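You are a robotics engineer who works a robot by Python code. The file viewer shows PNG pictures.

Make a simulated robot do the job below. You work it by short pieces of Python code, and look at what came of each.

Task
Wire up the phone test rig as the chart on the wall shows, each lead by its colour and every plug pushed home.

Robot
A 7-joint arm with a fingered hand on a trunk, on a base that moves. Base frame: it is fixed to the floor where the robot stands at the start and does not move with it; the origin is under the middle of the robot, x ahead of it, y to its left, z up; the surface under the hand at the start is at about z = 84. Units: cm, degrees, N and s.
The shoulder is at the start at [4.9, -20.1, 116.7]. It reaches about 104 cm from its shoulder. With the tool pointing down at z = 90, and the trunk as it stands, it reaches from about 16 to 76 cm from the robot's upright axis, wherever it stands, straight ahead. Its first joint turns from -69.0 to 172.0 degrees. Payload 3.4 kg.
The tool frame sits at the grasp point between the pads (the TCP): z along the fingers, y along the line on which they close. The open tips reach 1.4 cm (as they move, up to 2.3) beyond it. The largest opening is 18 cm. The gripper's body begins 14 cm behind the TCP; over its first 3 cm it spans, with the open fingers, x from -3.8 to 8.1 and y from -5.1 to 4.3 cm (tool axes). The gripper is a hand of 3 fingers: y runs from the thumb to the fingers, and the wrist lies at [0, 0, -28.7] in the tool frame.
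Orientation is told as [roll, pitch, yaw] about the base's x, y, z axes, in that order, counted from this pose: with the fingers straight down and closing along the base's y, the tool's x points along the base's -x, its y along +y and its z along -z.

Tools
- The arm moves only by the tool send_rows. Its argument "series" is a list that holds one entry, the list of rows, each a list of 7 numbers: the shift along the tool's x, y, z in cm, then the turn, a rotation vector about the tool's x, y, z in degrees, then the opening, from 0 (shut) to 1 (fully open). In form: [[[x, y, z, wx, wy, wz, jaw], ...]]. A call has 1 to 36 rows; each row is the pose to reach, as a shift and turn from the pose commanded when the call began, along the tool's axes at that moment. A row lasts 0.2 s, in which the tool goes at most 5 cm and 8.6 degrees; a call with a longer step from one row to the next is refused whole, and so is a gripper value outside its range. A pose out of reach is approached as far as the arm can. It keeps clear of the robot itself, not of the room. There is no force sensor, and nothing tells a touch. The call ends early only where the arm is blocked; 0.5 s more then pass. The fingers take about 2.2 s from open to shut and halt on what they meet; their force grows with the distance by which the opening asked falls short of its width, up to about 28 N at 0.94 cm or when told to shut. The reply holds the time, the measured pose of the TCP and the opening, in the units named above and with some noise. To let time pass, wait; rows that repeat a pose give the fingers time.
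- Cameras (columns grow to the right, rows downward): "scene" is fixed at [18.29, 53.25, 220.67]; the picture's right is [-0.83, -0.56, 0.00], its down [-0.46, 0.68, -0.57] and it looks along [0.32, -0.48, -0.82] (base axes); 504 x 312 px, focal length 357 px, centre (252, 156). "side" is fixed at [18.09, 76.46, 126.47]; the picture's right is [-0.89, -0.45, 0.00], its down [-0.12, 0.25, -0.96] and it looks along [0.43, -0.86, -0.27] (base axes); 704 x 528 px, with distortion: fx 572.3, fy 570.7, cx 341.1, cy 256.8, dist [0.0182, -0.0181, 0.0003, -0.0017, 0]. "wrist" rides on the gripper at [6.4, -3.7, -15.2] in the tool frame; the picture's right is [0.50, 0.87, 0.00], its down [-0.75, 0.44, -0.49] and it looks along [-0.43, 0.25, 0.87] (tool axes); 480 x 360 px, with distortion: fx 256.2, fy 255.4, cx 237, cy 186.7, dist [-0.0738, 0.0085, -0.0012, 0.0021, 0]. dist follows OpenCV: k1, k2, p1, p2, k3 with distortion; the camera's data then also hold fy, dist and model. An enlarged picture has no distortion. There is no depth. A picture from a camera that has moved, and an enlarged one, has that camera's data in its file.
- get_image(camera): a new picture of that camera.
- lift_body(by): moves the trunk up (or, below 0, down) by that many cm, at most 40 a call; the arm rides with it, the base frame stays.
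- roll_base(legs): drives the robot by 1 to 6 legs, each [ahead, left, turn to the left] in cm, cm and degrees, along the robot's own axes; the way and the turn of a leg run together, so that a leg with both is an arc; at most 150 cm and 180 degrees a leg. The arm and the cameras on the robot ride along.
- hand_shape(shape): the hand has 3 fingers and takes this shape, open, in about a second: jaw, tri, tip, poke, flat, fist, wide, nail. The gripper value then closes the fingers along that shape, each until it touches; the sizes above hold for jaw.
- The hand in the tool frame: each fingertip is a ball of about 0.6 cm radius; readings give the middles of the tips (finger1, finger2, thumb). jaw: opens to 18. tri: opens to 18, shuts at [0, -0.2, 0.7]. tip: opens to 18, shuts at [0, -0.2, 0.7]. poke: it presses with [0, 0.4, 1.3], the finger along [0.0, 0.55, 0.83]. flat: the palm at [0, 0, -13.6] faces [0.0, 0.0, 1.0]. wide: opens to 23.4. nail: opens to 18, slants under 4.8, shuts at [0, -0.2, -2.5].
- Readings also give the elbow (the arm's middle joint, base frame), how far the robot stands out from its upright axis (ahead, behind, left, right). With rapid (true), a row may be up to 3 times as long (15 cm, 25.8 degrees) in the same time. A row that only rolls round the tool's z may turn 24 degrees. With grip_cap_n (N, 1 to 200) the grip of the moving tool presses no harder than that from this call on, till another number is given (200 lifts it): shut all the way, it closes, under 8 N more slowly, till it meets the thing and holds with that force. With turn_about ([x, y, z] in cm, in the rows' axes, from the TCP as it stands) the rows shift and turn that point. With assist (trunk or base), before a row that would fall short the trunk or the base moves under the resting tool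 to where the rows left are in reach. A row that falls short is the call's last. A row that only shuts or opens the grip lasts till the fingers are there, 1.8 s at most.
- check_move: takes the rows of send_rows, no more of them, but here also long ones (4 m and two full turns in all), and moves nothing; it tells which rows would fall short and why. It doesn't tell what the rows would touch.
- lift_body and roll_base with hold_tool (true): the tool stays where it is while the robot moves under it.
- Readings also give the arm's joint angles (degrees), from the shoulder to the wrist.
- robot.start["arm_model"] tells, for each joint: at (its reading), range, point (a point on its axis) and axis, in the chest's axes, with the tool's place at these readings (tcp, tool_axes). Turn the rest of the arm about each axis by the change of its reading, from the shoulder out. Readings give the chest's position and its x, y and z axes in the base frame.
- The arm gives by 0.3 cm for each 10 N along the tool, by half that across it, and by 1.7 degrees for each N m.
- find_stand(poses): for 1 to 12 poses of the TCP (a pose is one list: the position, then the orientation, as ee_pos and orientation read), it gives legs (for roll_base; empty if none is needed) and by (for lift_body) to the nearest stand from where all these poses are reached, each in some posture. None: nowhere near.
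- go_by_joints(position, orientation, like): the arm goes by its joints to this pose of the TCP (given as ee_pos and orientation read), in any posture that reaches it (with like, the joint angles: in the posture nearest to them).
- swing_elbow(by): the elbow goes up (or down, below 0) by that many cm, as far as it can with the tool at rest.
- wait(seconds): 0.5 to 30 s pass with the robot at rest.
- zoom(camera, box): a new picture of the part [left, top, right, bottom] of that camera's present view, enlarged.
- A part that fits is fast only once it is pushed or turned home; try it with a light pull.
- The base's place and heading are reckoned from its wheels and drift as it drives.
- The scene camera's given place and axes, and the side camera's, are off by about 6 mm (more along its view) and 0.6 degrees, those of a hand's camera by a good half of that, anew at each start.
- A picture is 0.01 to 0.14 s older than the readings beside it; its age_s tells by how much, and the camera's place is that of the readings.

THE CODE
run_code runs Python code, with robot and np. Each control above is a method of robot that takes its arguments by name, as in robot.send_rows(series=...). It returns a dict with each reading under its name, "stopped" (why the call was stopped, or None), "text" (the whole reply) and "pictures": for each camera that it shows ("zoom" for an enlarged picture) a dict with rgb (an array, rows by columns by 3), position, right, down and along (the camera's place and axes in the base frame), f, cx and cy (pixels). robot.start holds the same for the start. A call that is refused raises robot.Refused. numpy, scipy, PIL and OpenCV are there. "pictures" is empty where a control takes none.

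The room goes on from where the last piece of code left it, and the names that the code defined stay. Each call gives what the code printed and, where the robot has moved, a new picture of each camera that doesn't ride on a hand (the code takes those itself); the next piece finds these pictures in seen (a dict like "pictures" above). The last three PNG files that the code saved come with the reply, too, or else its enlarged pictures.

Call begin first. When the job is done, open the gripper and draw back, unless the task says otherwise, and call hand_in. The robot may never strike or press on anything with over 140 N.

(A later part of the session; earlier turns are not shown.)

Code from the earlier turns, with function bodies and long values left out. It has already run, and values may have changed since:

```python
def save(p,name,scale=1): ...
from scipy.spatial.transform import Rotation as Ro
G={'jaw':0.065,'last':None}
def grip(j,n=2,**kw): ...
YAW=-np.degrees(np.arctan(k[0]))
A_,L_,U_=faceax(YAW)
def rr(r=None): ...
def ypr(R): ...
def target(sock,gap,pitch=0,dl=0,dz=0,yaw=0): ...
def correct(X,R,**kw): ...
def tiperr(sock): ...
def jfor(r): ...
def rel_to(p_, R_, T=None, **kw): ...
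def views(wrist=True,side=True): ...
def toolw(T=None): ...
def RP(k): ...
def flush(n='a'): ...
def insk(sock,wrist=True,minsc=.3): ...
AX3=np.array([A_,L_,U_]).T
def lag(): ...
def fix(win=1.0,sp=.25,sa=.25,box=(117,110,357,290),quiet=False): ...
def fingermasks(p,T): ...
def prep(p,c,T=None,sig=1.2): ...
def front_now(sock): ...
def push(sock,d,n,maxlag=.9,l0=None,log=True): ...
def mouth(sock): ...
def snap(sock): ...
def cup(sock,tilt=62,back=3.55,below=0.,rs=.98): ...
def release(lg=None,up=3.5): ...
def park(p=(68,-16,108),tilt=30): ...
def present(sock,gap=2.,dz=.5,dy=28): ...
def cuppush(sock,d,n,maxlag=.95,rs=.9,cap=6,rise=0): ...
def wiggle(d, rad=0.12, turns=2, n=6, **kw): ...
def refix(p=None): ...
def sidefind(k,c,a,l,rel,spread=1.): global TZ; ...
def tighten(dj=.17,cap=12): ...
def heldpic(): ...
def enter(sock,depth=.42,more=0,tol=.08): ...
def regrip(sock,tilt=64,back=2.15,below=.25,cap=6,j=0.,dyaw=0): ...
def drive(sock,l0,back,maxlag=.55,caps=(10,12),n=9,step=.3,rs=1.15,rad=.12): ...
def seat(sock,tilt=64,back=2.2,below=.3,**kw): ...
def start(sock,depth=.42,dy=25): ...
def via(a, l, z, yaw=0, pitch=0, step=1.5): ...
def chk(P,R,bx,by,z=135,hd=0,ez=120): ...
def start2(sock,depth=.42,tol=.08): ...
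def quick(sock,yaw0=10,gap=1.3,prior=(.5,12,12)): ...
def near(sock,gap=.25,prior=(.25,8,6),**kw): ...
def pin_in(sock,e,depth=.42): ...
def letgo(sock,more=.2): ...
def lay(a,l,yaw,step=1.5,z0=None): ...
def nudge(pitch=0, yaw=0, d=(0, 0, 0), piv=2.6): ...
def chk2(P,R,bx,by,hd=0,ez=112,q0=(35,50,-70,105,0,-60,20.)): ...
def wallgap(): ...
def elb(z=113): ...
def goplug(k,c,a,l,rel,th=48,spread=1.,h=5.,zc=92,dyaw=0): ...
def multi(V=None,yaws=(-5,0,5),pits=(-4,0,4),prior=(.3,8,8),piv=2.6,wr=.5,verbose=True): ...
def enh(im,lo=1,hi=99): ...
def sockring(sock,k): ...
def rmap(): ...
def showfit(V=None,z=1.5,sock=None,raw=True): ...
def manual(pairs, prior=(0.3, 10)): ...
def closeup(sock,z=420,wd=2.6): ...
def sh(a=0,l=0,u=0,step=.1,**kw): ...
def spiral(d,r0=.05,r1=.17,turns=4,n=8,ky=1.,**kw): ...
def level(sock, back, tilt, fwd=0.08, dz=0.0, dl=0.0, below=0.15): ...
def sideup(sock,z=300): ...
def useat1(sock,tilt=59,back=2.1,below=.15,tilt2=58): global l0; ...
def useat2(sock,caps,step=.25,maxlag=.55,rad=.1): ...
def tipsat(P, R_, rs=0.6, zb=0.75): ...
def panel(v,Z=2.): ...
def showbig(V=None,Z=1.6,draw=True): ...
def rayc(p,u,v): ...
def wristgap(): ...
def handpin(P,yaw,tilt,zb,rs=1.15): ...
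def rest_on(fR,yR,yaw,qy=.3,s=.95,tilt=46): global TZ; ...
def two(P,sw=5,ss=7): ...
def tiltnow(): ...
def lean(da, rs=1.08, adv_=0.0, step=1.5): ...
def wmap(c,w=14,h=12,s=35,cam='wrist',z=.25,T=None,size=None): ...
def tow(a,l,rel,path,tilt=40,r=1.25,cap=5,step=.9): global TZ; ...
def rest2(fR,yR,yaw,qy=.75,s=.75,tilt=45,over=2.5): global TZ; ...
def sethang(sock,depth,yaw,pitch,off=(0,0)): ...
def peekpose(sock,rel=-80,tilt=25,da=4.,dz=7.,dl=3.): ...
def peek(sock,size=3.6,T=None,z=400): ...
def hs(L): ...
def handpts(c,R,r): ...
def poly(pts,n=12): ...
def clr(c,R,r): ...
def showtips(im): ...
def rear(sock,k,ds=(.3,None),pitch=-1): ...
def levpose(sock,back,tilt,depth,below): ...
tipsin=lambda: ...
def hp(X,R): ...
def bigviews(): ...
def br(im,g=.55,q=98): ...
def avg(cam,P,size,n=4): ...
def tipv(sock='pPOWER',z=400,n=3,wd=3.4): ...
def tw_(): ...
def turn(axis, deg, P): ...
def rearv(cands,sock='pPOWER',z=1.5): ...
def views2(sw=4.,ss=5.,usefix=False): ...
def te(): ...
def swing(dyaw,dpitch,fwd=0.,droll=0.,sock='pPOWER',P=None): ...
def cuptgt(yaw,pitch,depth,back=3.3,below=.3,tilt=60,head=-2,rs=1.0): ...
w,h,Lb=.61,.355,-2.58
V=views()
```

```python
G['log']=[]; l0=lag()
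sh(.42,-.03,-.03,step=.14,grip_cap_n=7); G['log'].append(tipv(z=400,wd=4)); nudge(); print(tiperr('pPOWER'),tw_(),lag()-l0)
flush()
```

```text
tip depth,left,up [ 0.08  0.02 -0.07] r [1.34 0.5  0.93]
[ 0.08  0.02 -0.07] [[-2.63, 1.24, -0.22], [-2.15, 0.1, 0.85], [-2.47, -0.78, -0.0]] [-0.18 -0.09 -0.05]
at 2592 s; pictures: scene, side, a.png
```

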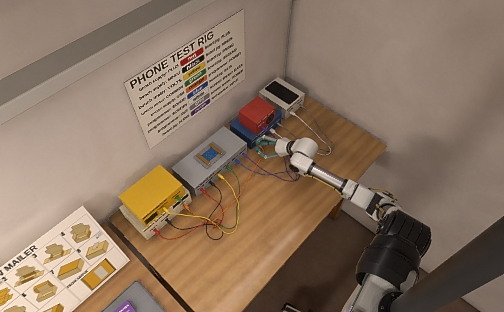

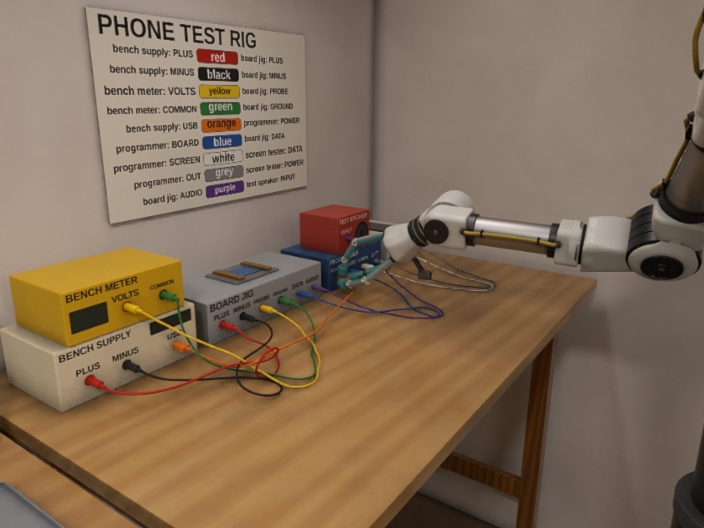

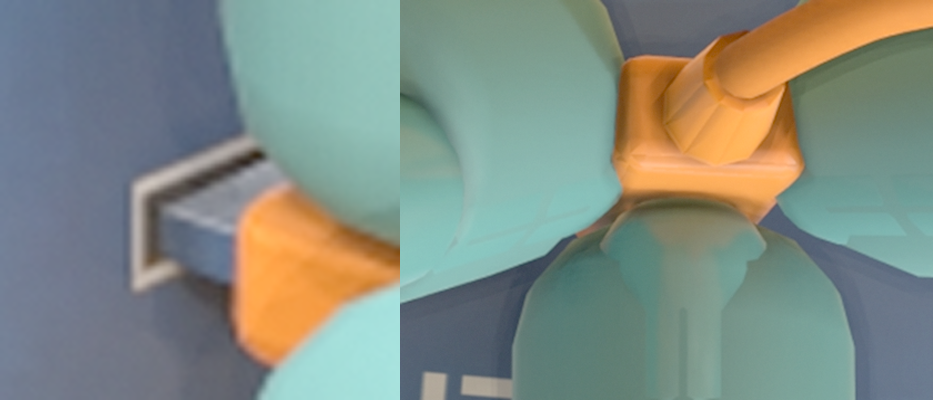

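```python
G['log']=[]
swing(0,-1.5,droll=3.5); sh(0,.07,.02); G['log'].append(tipv(z=330,wd=4)); print(rr(),tw_(),lag()-l0)
wiggle(.15,rad=.06,turns=1,grip_cap_n=8); G['log'].append(tipv(z=330,wd=4)); print(rr(),tw_(),lag()-l0)
flush()
```

```text
new tilt 53.6 shift [ 0.02 -0.04  0.07] {'aud': 4.6, 'purL': 4.6, 'blC': 9.3, 'blL': 5.0, 'blA': 0.7, 'blR': 0.9, 'purR': -0.2, 'panel': 0.1}
[1.34 0.5  0.93] [[-2.62, 1.27, -0.06], [-2.11, 0.08, 0.92], [-2.45, -0.75, 0.03]] [-0.16 -0.14 -0.05]
[1.26 0.34 0.93] [[-2.37, 1.27, -0.04], [-2.14, 0.11, 0.85], [-2.36, -0.72, 0.07]] [-0.22 -0.1  -0.01]
at 2595 s; pictures: scene, side, a.png
```

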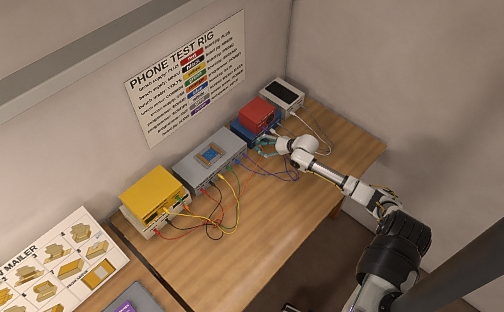

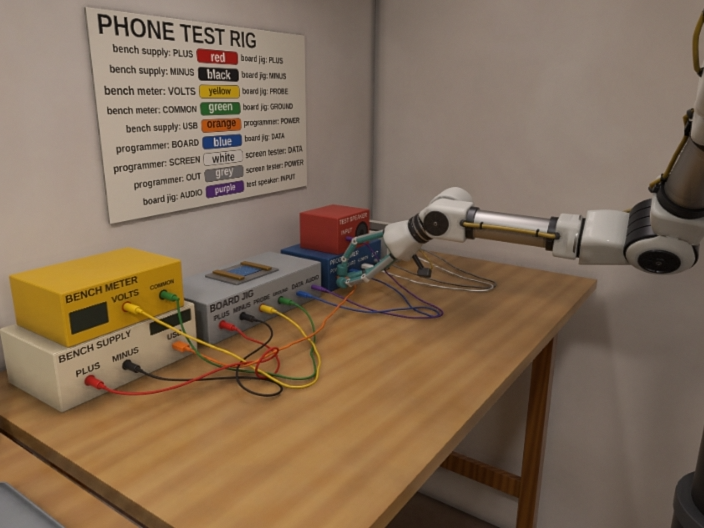

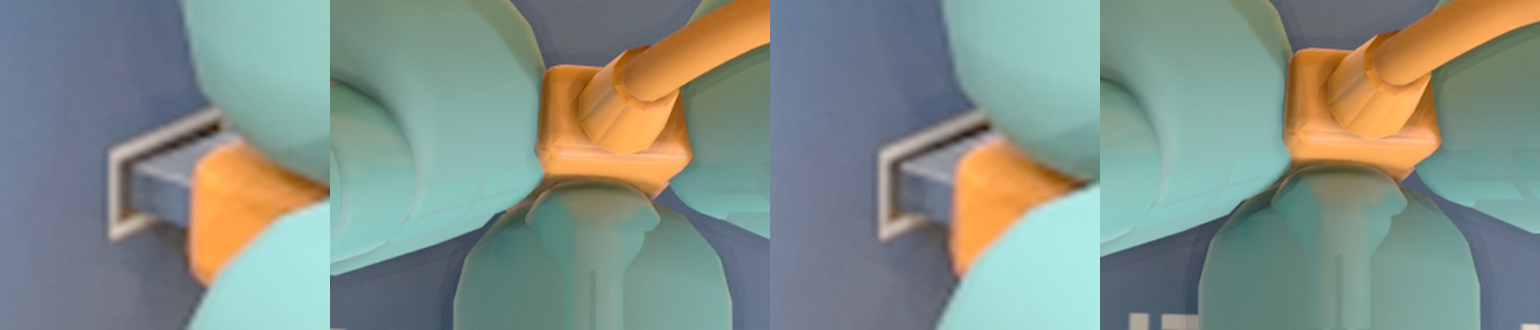

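```python
G['log']=[]
sh(.05,.12,-.08); G['log'].append(tipv(z=330,wd=4)); print(rr(),tw_(),lag()-l0)
wiggle(.1,rad=.06,turns=1,n=4); G['log'].append(tipv(z=330,wd=4)); print(rr(),tw_(),lag()-l0)
flush()
```

```text
[1.26 0.34 0.93] [[-2.36, 1.31, -0.1], [-2.12, 0.14, 0.8], [-2.34, -0.68, 0.01]] [-0.25 -0.18  0.01]
[1.26 0.34 0.93] [[-2.27, 1.37, -0.08], [-2.03, 0.2, 0.81], [-2.26, -0.63, 0.03]] [-0.26 -0.13  0.03]
at 2597 s; pictures: scene, side, a.png
```

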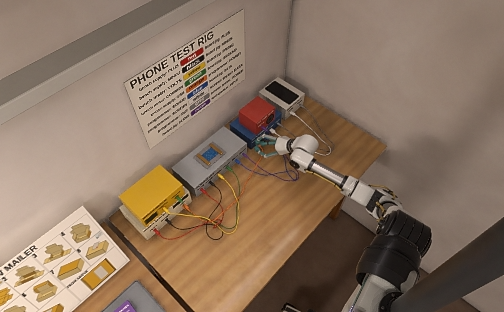

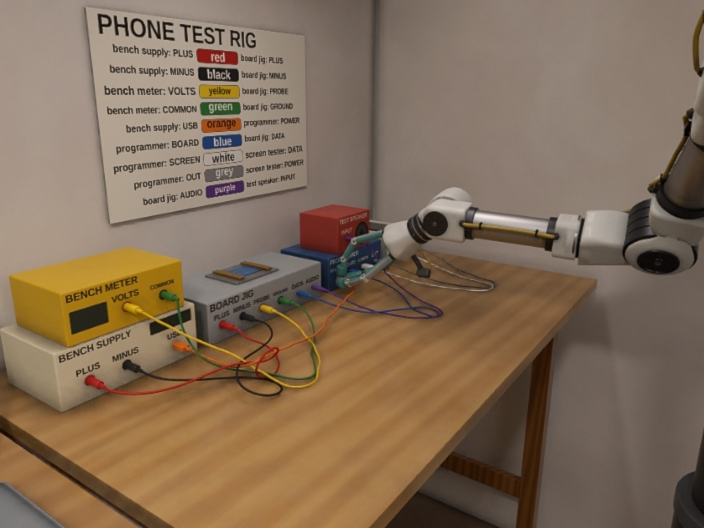

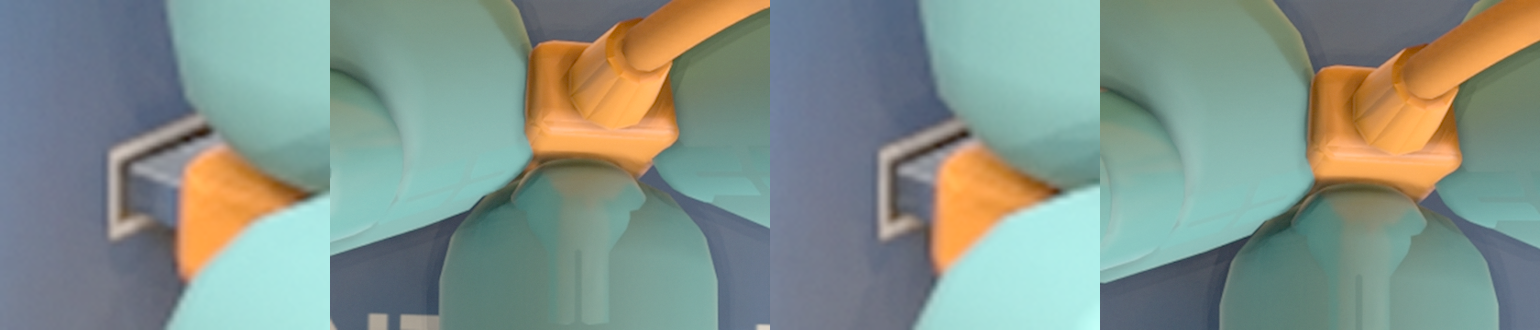

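```python
G['log']=[]
sh(-.12,-.1,0)
grip(jfor(1.75),3,grip_cap_n=200); G['log'].append(tipv(z=330,wd=5)); print(rr(),tw_())
insk('pPOWER'); tipsin()
flush()
```

```text
[1.91 1.87 1.78] [[-2.42, 1.76, -0.65], [-0.67, 0.29, 1.75], [-2.11, -1.44, -0.42]]
pPOWER gap 0.48 (depth 0.18) yaw -8.5 pitch 9.2 roll 1.3 off [ 0.04 -0.  ] [1.01, 0.48] [1.14, 0.6]
[[-2.24, 1.34, -0.25], [0.07, 0.19, 1.84], [-1.44, -1.77, -0.07]]
at 2599 s; pictures: scene, side, a.png
```

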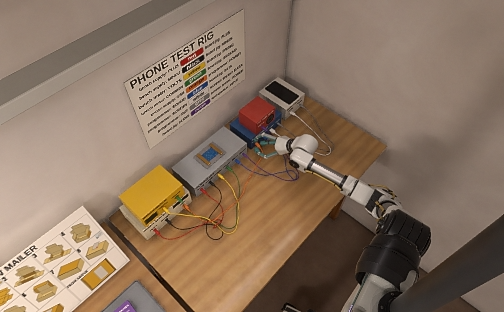

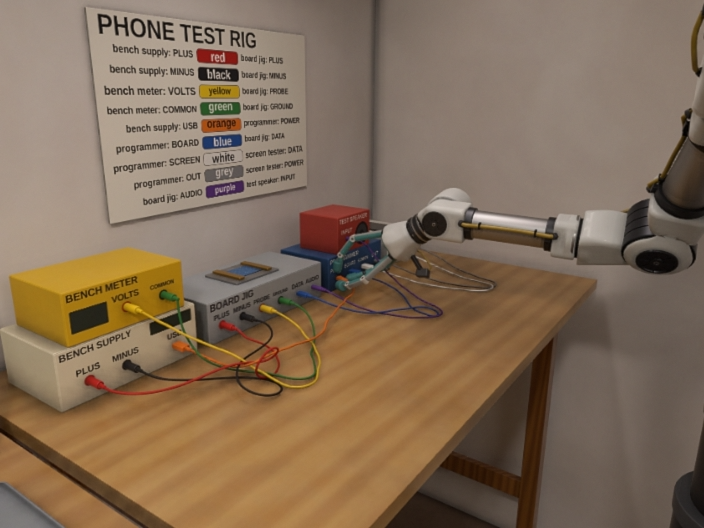

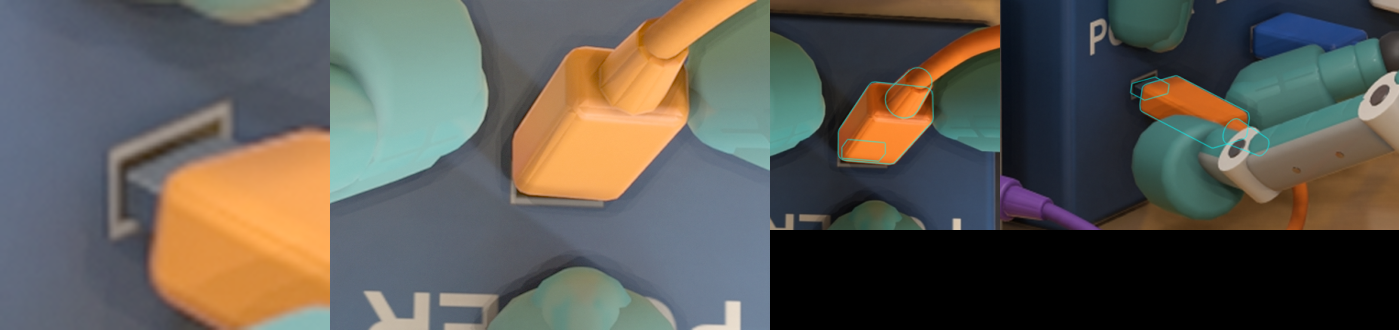

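```python
for tl in(59,62,65):
    p1,Rh1=cuptgt(-7,9.2,.18,back=2.15,below=.75,tilt=tl,head=-4,rs=1.05)
    Pp,rad=handpts(p1,Rh1,1.75); print(tl,'lowest finger %.2f cam %.2f'%((Pp[:-1,2]-rad[:-1]).min()-83.9,Pp[-1,2]),clr(p1,Rh1,1.75),(p1-toolw(G['Tn'])[0])@AX3)
```

```text
59 lowest finger 0.55 cam 88.26 {'aud': 3.4, 'purL': 2.7, 'blC': 7.8, 'blL': 1.4, 'blA': 1.7, 'blR': 0.9, 'purR': -0.4, 'panel': 0.0} [-0.48  0.25 -0.98]
62 lowest finger 0.53 cam 87.36 {'aud': 3.4, 'purL': 2.5, 'blC': 7.8, 'blL': 0.5, 'blA': 1.8, 'blR': 0.9, 'purR': -0.3, 'panel': 0.2} [-0.52  0.25 -1.  ]
65 lowest finger 0.51 cam 86.45 {'aud': 3.5, 'purL': 2.2, 'blC': 7.9, 'blL': -0.3, 'blA': 1.8, 'blR': 0.2, 'purR': -0.1, 'panel': 0.3} [-0.56  0.26 -1.02]
at 2599 s; pictures: none, as the robot has not moved
```

```python
G['log']=[]
sh(-.35,.3,-.1,step=.15); G['Tn']=fix(quiet=True)[0]
p1,Rh1=cuptgt(-10,9.5,.18,back=2.2,below=.75,tilt=63,head=-5,rs=1.05)
rel_to(p1,Rh1,step=.2,astep=1.5); G['Tn']=fix(quiet=True)[0]; print(tw_(),(toolw(G['Tn'])[0]-p1)@AX3)
insk('pPOWER'); tipsin(); G['log'].append(tipv(z=330,wd=6)); flush()
```

```text
[[-2.4, 2.1, -1.61], [-1.47, 0.41, 0.91], [-2.86, -0.97, -1.52]] [-0.04  0.07 -0.06]
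pPOWER gap 0.50 (depth 0.16) yaw -22.7 pitch 9.7 roll 2.2 off [ 0.04 -0.04] [0.93, 0.82] [0.73, 0.93]
[[-2.75, 0.93, -1.1], [-0.83, -0.19, 1.18], [-1.99, -2.08, -1.02]]
at 2609 s; pictures: scene, side, a.png
```

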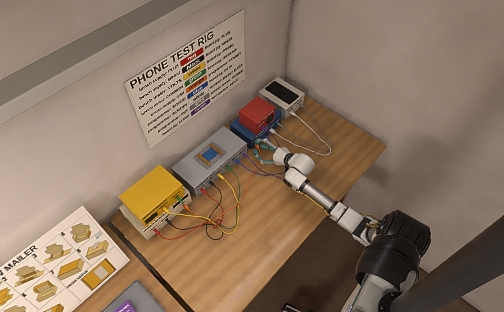

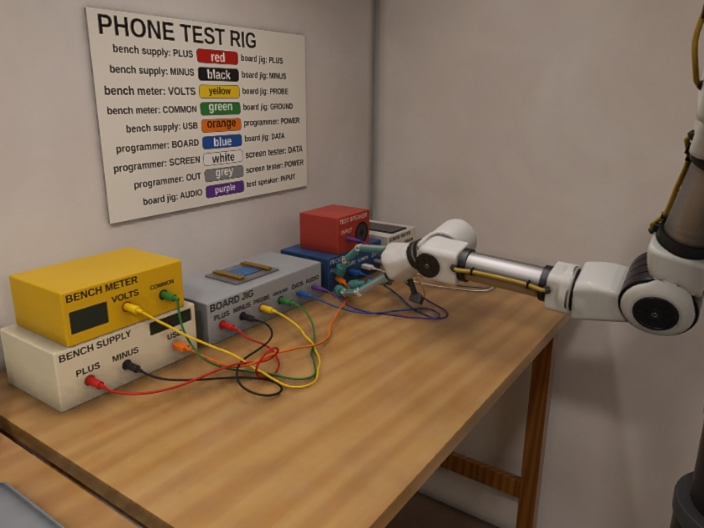

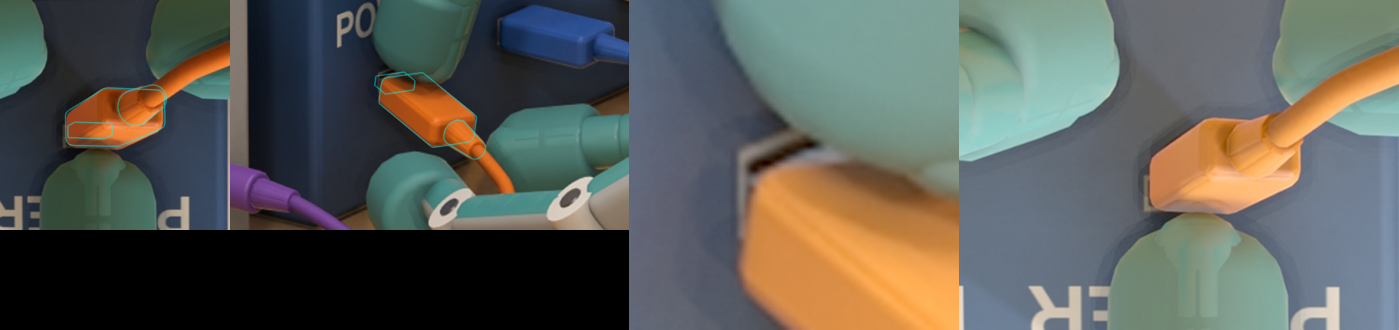

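```python
G['log']=[]
sh(.05,0,.42,step=.1); G['log'].append(tipv(z=300,wd=5)); print(rr(),tw_())
G['jaw']=jfor(1.55); sh(0,-.1,0,step=.03); grip(jfor(1.55),2,grip_cap_n=200); G['log'].append(tipv(z=300,wd=5)); print(rr(),tw_())
insk('pPOWER'); tipsin(); flush()
```

```text
[1.81 1.87 1.78] [[-2.5, 2.06, -1.22], [-1.44, 0.35, 1.31], [-2.83, -1.03, -1.12]]
[1.46 1.65 1.58] [[-2.48, 1.76, -0.9], [-1.5, 0.32, 1.14], [-2.74, -0.87, -1.07]]
pPOWER gap 0.58 (depth 0.08) yaw -20.5 pitch 2.1 roll 5.7 off [0.06 0.05] [1.13, 0.56] [0.74, 0.73]
[[-2.37, 0.64, -0.92], [-0.88, -0.17, 1.16], [-1.7, -1.93, -0.86]]
at 2616 s; pictures: scene, side, a.png
```

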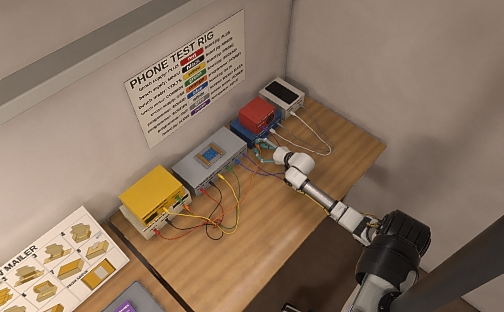

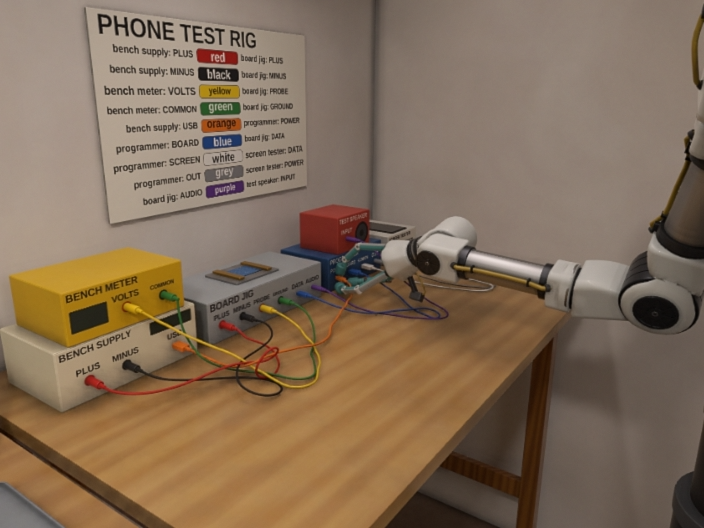

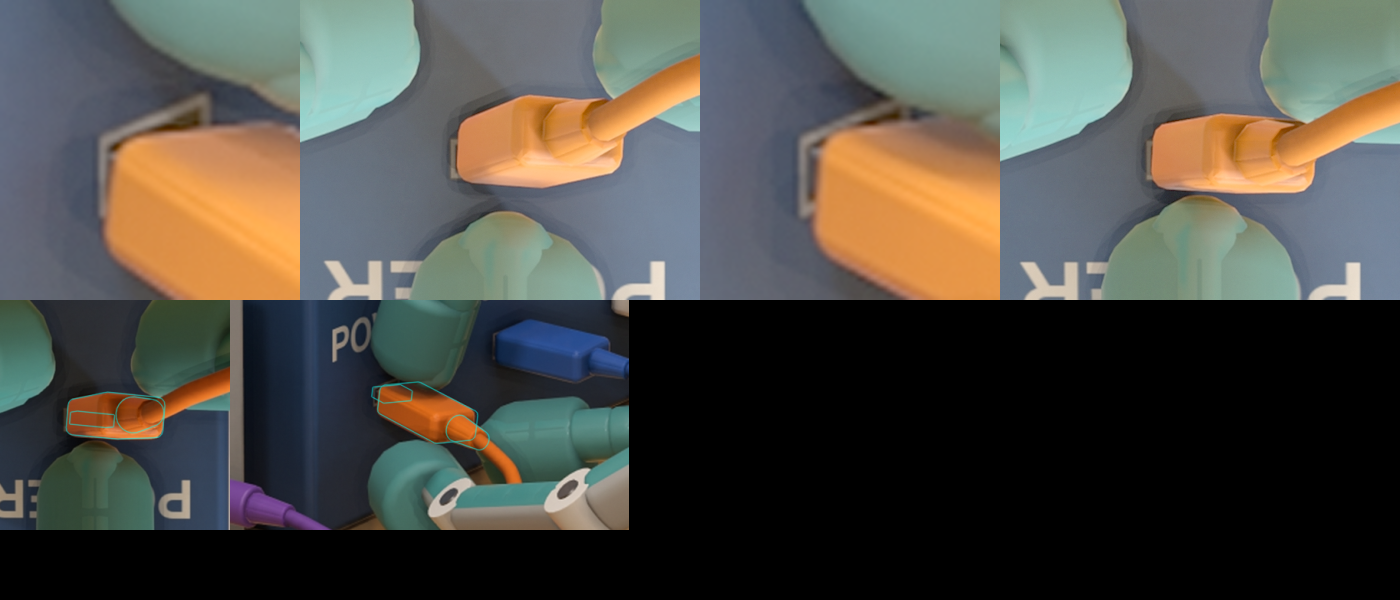

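```python
G['log']=[]
cc,RR=toolw(G['Tn']); Pl=cc+RR@np.array(G['last']['fingertips'][0])
D=Ro.from_rotvec(-U_*6,degrees=True).as_matrix()
G['jaw']=jfor(1.36); rel_to(Pl+D@(cc-Pl)+L_*.16-U_*.04,D@RR,step=.1,astep=2,grip_cap_n=3)
G['log'].append(tipv(z=300,wd=5)); print(rr(),tw_())
insk('pPOWER'); tipsin(); flush()
```

```text
[1.5  1.43 1.43] [[-2.46, 1.82, -1.15], [-1.65, 0.44, 0.84], [-2.86, -0.64, -1.06]]
pPOWER gap 0.57 (depth 0.09) yaw -23.2 pitch 3.5 roll 6.1 off [0.04 0.02] [0.91, 0.56] [0.59, 0.79]
[[-2.46, 0.56, -1.05], [-1.05, -0.18, 0.94], [-1.85, -1.84, -0.74]]
at 2617 s; pictures: scene, side, a.png
```

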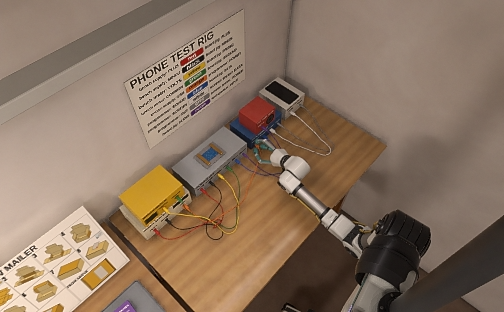

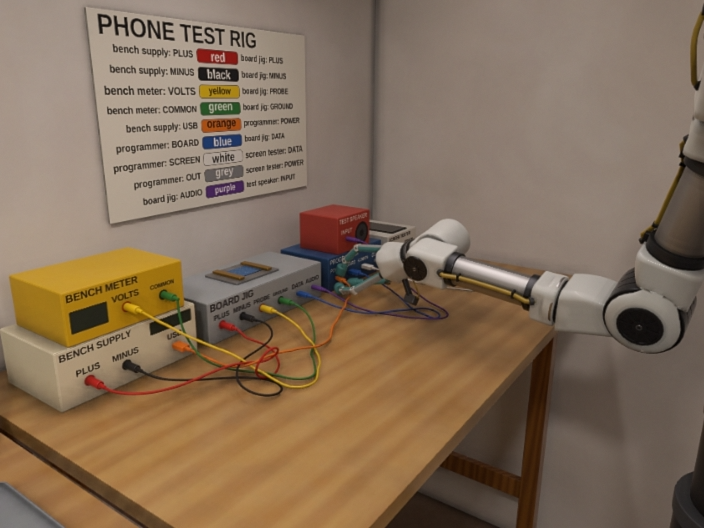

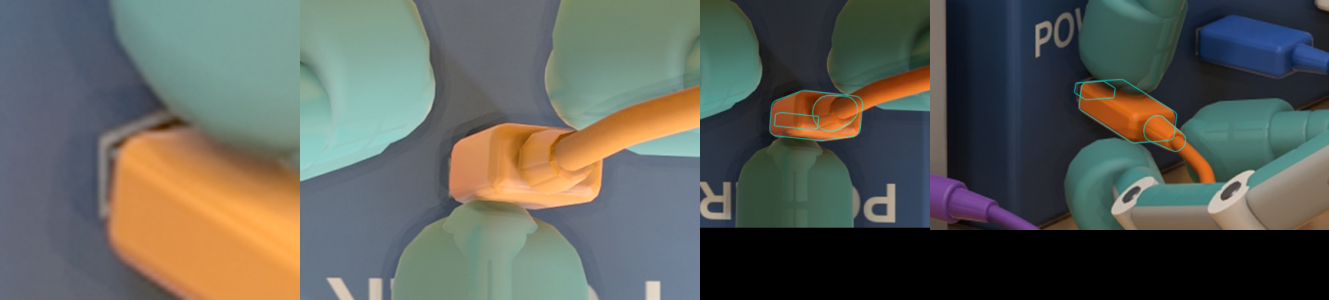

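```python
G['log']=[]
swing(9,0,fwd=.1); G['log'].append(tipv(z=300,wd=5)); print(rr(),tw_())
insk('pPOWER'); tipsin(); flush()
```

```text
new tilt 63.1 shift [ 0.04 -0.48  0.  ] {'aud': 4.0, 'purL': 3.5, 'blC': 8.6, 'blL': 0.7, 'blA': 1.6, 'blR': 0.8, 'purR': -0.5, 'panel': 0.5}
[1.41 1.35 1.43] [[-2.6, 1.37, -1.15], [-1.77, 0.12, 0.72], [-2.73, -1.08, -1.13]]
pPOWER gap 0.61 (depth 0.05) yaw -13.2 pitch 4.4 roll 10.9 off [ 0.03 -0.02] [0.93, 0.52] [0.95, 0.86]
[[-2.31, 0.52, -1.03], [-1.07, -0.14, 0.92], [-1.87, -1.85, -0.58]]
at 2619 s; pictures: scene, side, a.png
```

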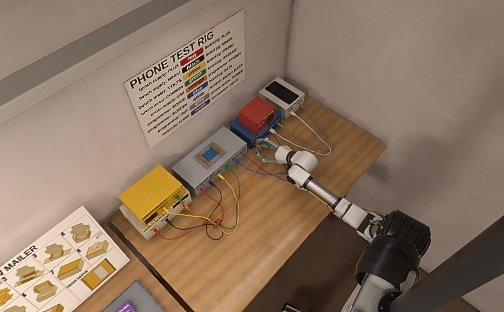

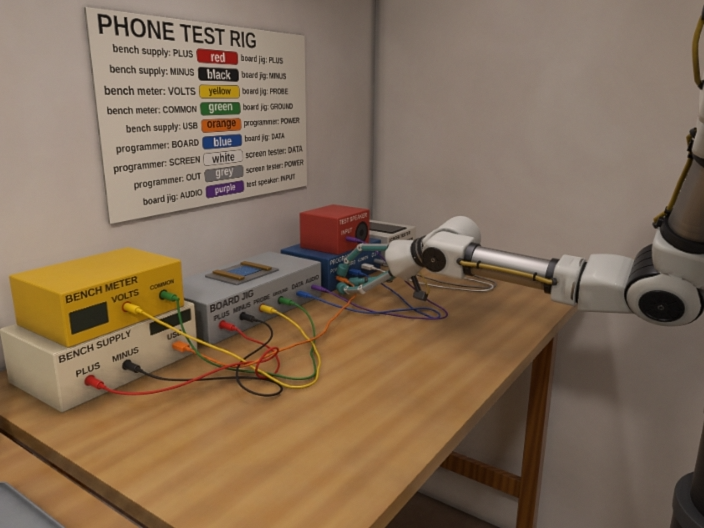

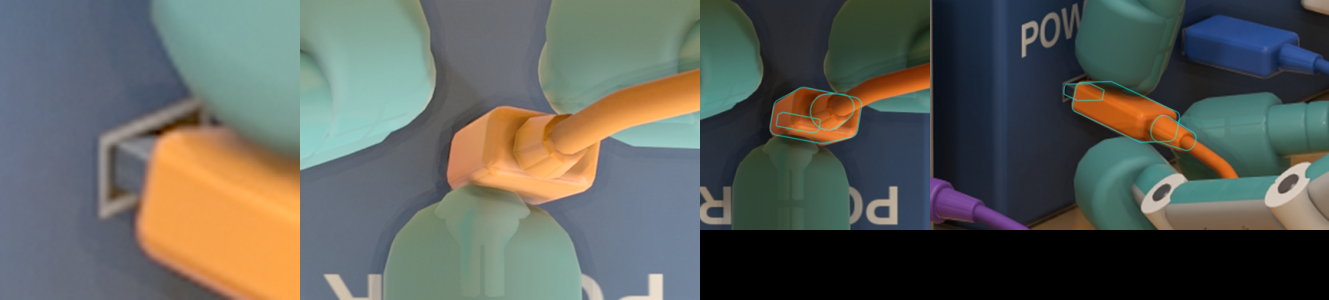

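```python
G['log']=[]
G['jaw']=jfor(1.05); sh(.04,.22,0,step=.06,grip_cap_n=3); grip(jfor(1.05),2,grip_cap_n=3)
G['log'].append(tipv(z=300,wd=5)); print(rr(),tw_())
insk('pPOWER'); tipsin(); flush()
```

```text
[1.09 1.12 0.89] [[-2.59, 1.18, -0.93], [-1.88, 0.11, 0.68], [-2.68, -0.42, -0.69]]
pPOWER gap 0.62 (depth 0.04) yaw -12.1 pitch 2.5 roll 11.7 off [0.03 0.  ] [0.58, 0.35] [0.8, 0.79]
[[-2.19, 0.41, -0.91], [-1.2, -0.16, 0.81], [-1.93, -1.1, -0.36]]
at 2621 s; pictures: scene, side, a.png
```

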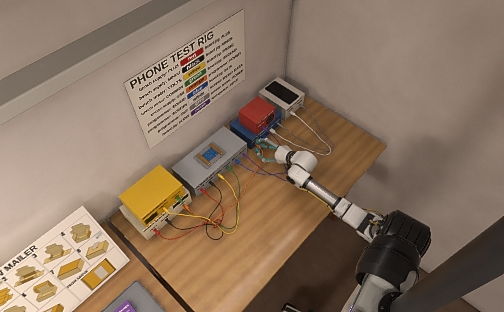

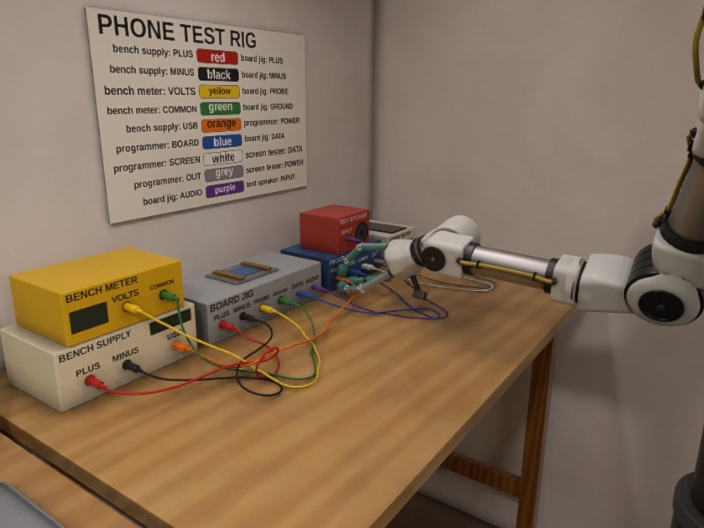

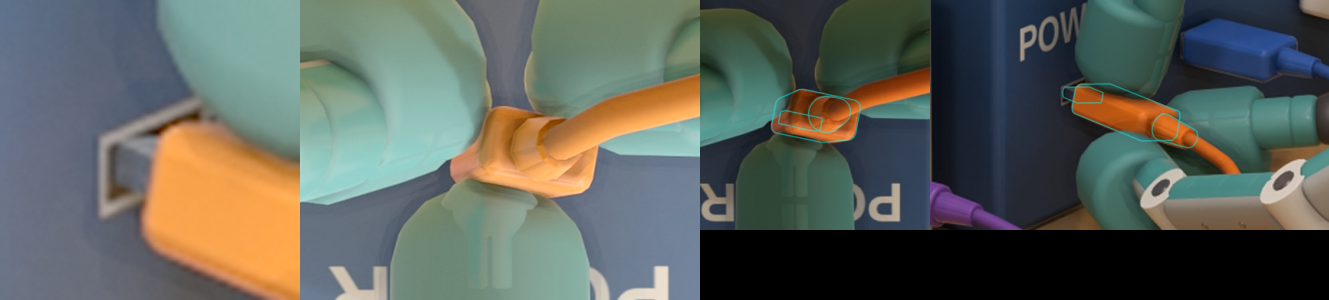

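```python
G['log']=[]
grip(0.,2,grip_cap_n=5); print(rr())
insk('pPOWER'); tipsin(); yp=ypr(G['plug'][1])-[YAW,0,0]
swing(5.5,-yp[1]/2,fwd=.03,droll=-yp[2]/2); G['Tn']=fix(quiet=True)[0]
swing(-yp[0]-6.5,-yp[1]/2,fwd=.04,droll=-yp[2]/2)
G['log'].append(tipv(z=330,wd=4.5)); print(rr(),tw_(),lag())
insk('pPOWER'); tipsin(); flush()
```

```text
[1.09 1.12 0.83]
pPOWER gap 0.62 (depth 0.04) yaw -12.3 pitch 1.5 roll 12.0 off [0.04 0.  ] [0.54, 0.33] [0.77, 0.76]
[[-2.17, 0.38, -0.92], [-1.2, -0.17, 0.81], [-1.89, -1.07, -0.34]]
new tilt 62.6 shift [ 0.01 -0.29  0.  ] {'aud': 4.6, 'purL': 3.9, 'blC': 9.2, 'blL': 1.6, 'blA': 1.0, 'blR': 0.8, 'purR': -1.0, 'panel': 0.5}
new tilt 62.3 shift [ 0.04 -0.3   0.03] {'aud': 5.3, 'purL': 4.5, 'blC': 9.9, 'blL': 3.1, 'blA': 0.4, 'blR': 0.5, 'purR': -0.3, 'panel': 0.6}
[1.   1.12 0.83] [[-2.74, 0.4, -0.99], [-1.87, -0.06, 0.76], [-2.53, -0.95, -0.42]] [-0.14 -0.02  0.25]
pPOWER gap 0.61 (depth 0.05) yaw -3.2 pitch 1.6 roll 2.2 off [ 0.02 -0.01] [0.41, 0.4] [0.71, 0.83]
[[-2.17, 0.19, -0.91], [-1.23, -0.15, 0.83], [-1.86, -1.13, -0.3]]
at 2625 s; pictures: scene, side, a.png
```

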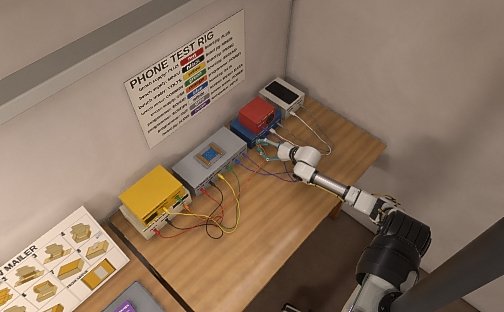

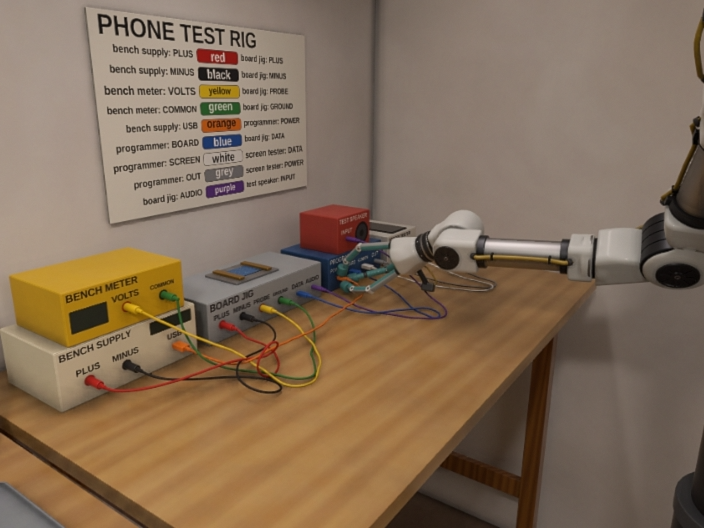

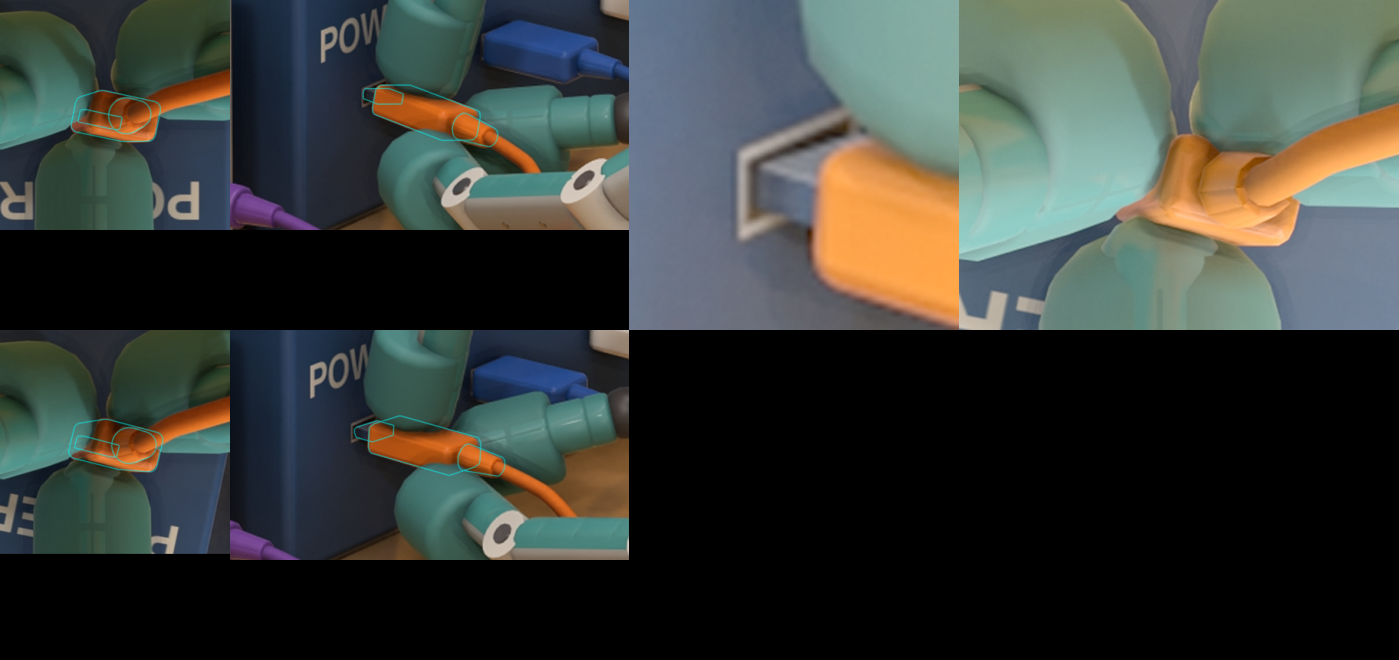

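```python
G['log']=[]; l0=lag()
sh(.3,-.05,.0,step=.15,grip_cap_n=6); G['log'].append(tipv(z=330,wd=4.5)); print(rr(),tw_(),lag()-l0)
insk('pPOWER'); tipsin(); flush()
```

```text
[0.84 1.12 0.68] [[-2.66, 0.25, -0.79], [-1.76, 0.01, 0.75], [-2.39, -0.9, -0.31]] [-0.24 -0.03  0.04]
pPOWER gap 0.60 (depth 0.06) yaw -3.4 pitch 1.2 roll 1.4 off [ 0.   -0.01] [0.31, 0.35] [0.65, 0.84]
[[-2.09, 0.07, -0.72], [-1.13, -0.08, 0.8], [-1.74, -1.05, -0.22]]
at 2626 s; pictures: scene, side, a.png
```

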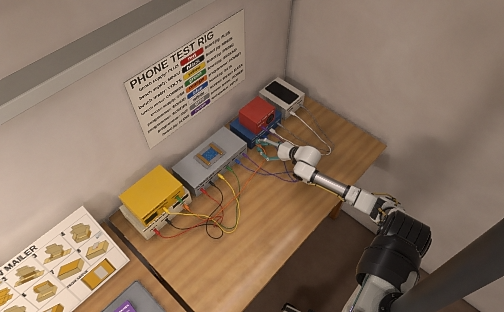

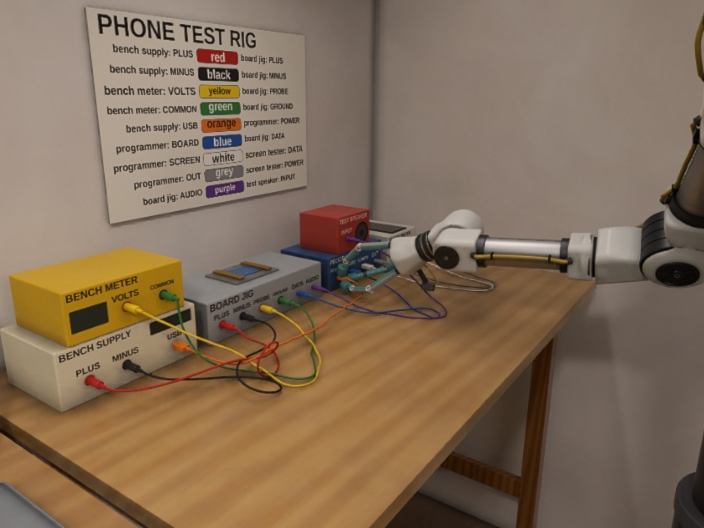

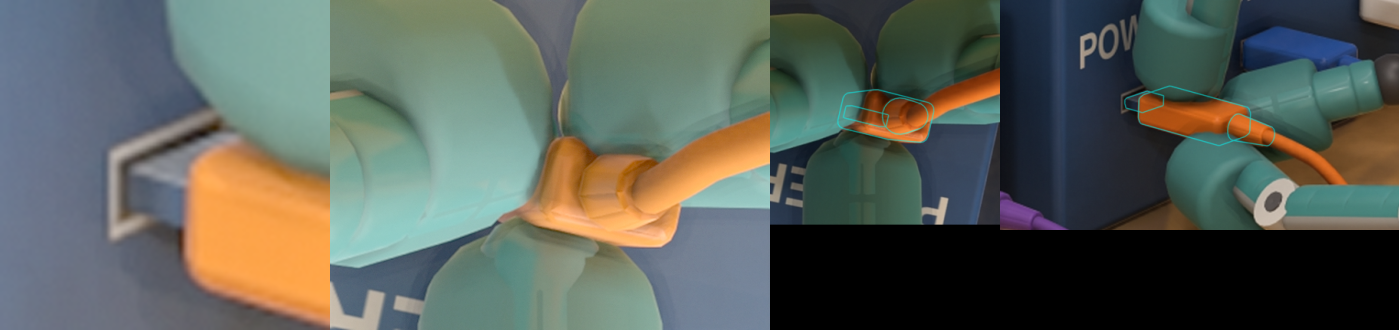

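```python
G['log']=[]
sh(0,.04,-.1); wiggle(.05,rad=.08,turns=1,n=5); G['log'].append(tipv(z=330,wd=4.5)); print(rr(),tw_(),lag()-l0)
insk('pPOWER'); tipsin(); flush()
```

```text
[1.04 1.12 0.59] [[-2.59, 0.28, -0.98], [-1.66, -0.05, 0.76], [-2.44, -0.87, -0.25]] [-0.19 -0.13  0.15]
pPOWER gap 0.57 (depth 0.09) yaw -3.3 pitch 1.6 roll -3.7 off [0.02 0.  ] [0.35, 0.37] [0.62, 0.83]
[[-2.05, 0.17, -0.9], [-1.06, -0.21, 0.79], [-1.82, -1.01, -0.25]]
at 2628 s; pictures: scene, side, a.png
```

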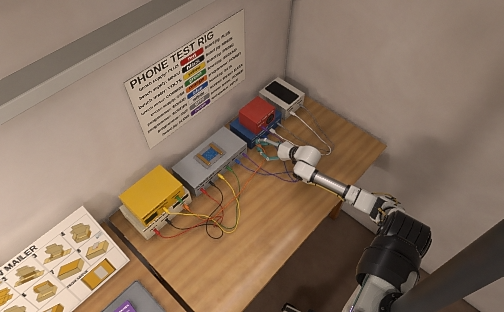

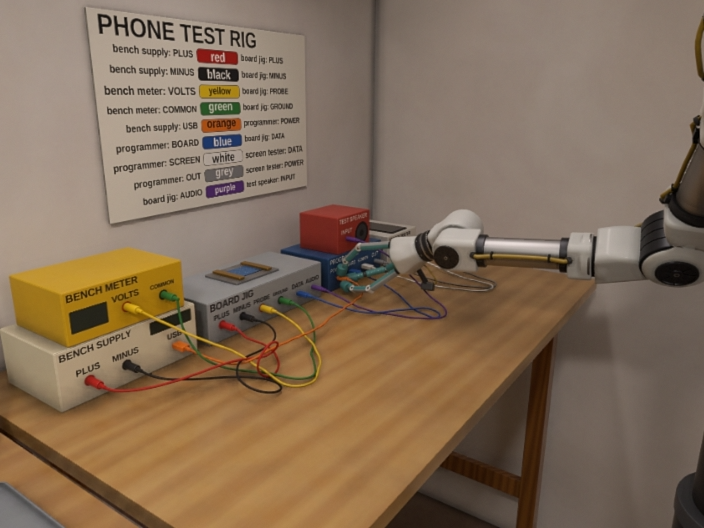

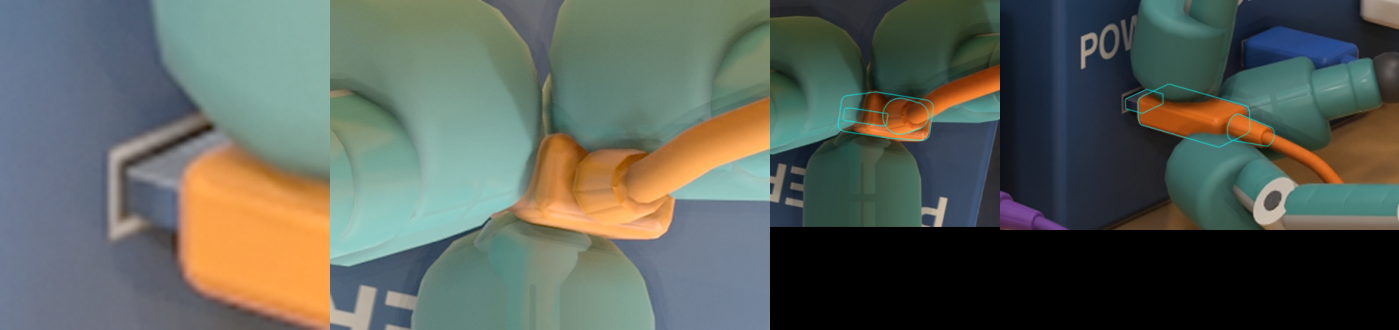

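```python
G['log']=[]
cc,RR=toolw(G['Tn']); Pp,rad=handpts(cc,RR,1.0); print('lowest finger %.2f cam %.2f'%((Pp[:-1,2]-rad[:-1]).min()-83.9,Pp[-1,2]),clr(cc,RR,1.0))
swing(0,-1,droll=4.); G['log'].append(tipv(z=330,wd=4.5)); print(rr(),tw_(),lag()-l0)
wiggle(.08,rad=.08,turns=1,n=5); G['log'].append(tipv(z=330,wd=4.5)); print(rr(),tw_(),lag()-l0)
insk('pPOWER'); tipsin(); flush()
```

```text
lowest finger 0.95 cam 87.99 {'aud': 5.5, 'purL': 4.9, 'blC': 10.1, 'blL': 3.4, 'blA': 0.3, 'blR': 0.5, 'purR': -0.3, 'panel': 0.5}
new tilt 61.4 shift [ 0.   -0.01  0.03] {'aud': 5.3, 'purL': 4.9, 'blC': 9.9, 'blL': 3.5, 'blA': 0.2, 'blR': 0.3, 'purR': -0.0, 'panel': 0.4}
[1.04 1.12 0.59] [[-2.58, 0.43, -0.94], [-1.62, -0.02, 0.75], [-2.43, -0.76, -0.3]] [-0.17 -0.04  0.12]
[1.04 1.12 0.59] [[-2.52, 0.42, -0.92], [-1.56, -0.03, 0.77], [-2.36, -0.77, -0.28]] [-0.18 -0.05  0.14]
pPOWER gap 0.52 (depth 0.14) yaw -5.4 pitch 0.4 roll -0.3 off [ 0.02 -0.02] [0.35, 0.34] [0.62, 0.79]
[[-2.04, 0.17, -0.88], [-1.02, -0.2, 0.81], [-1.76, -1.0, -0.25]]
at 2631 s; pictures: scene, side, a.png
```

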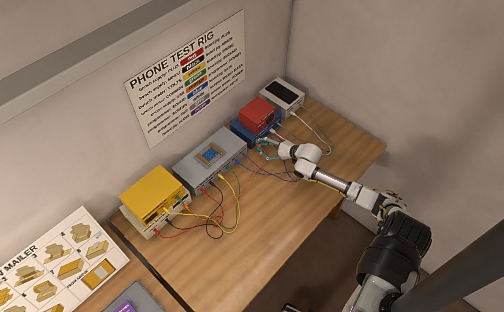

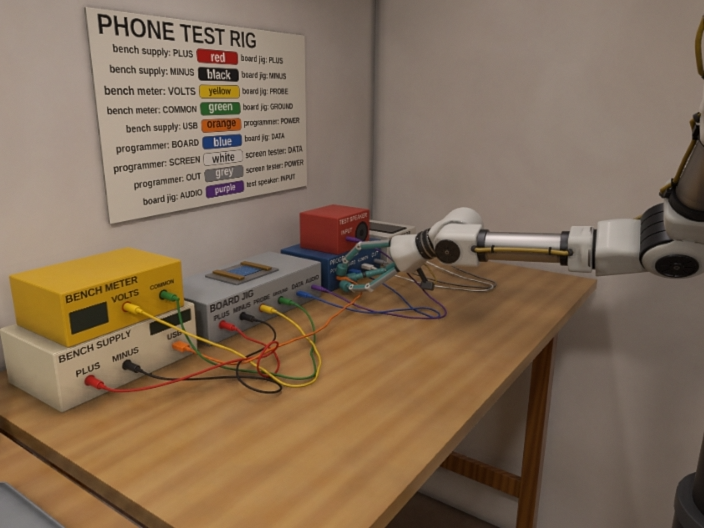

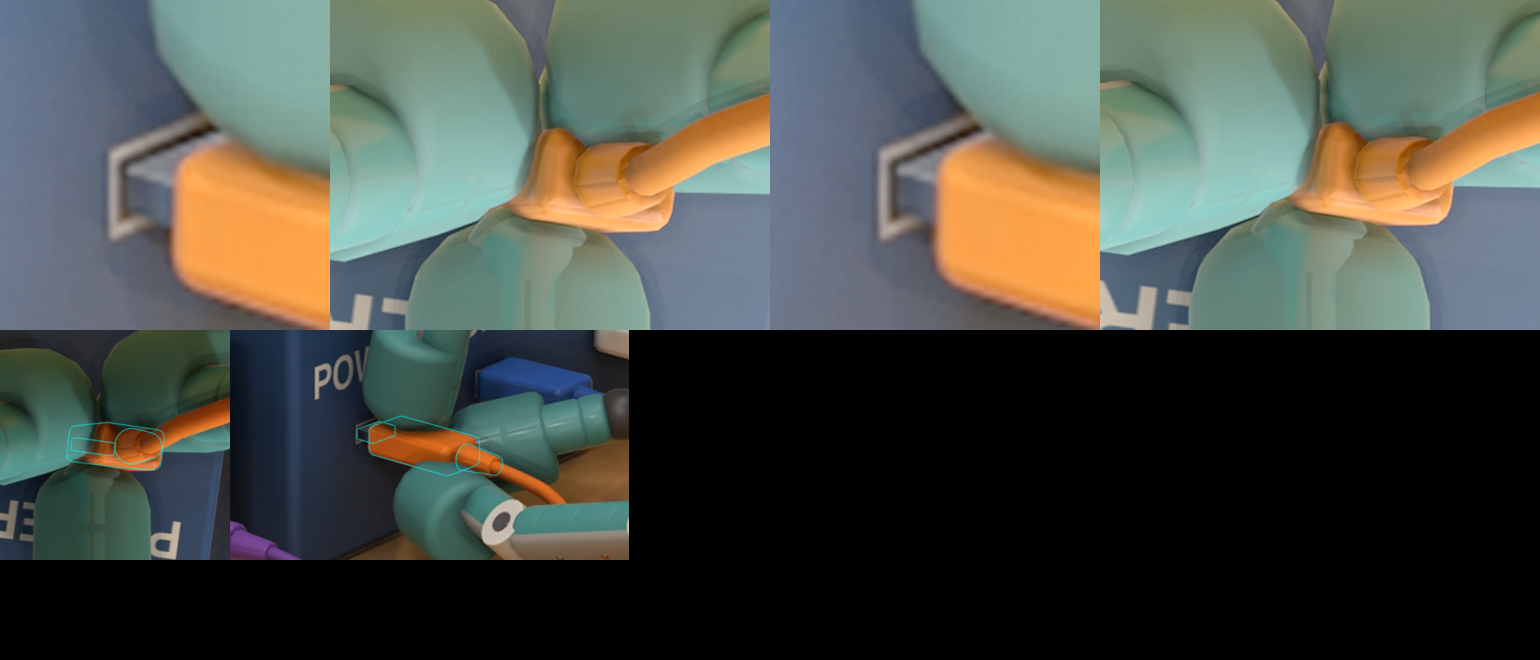

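```python
import inspect
G['log']=[]; insk('pPOWER'); G['log'].append(tipv(z=330)); tipsin(); print(rr(),lag()-l0); flush()
```

```text
pPOWER gap 0.53 (depth 0.13) yaw -4.9 pitch -0.4 roll -1.5 off [ 0.03 -0.02] [0.37, 0.33] [0.59, 0.78]
[[-2.01, 0.2, -0.91], [-1.02, -0.22, 0.78], [-1.75, -0.99, -0.3]]
[1.04 1.12 0.59] [-0.18 -0.05  0.14]
at 2631 s; pictures: a.png
```

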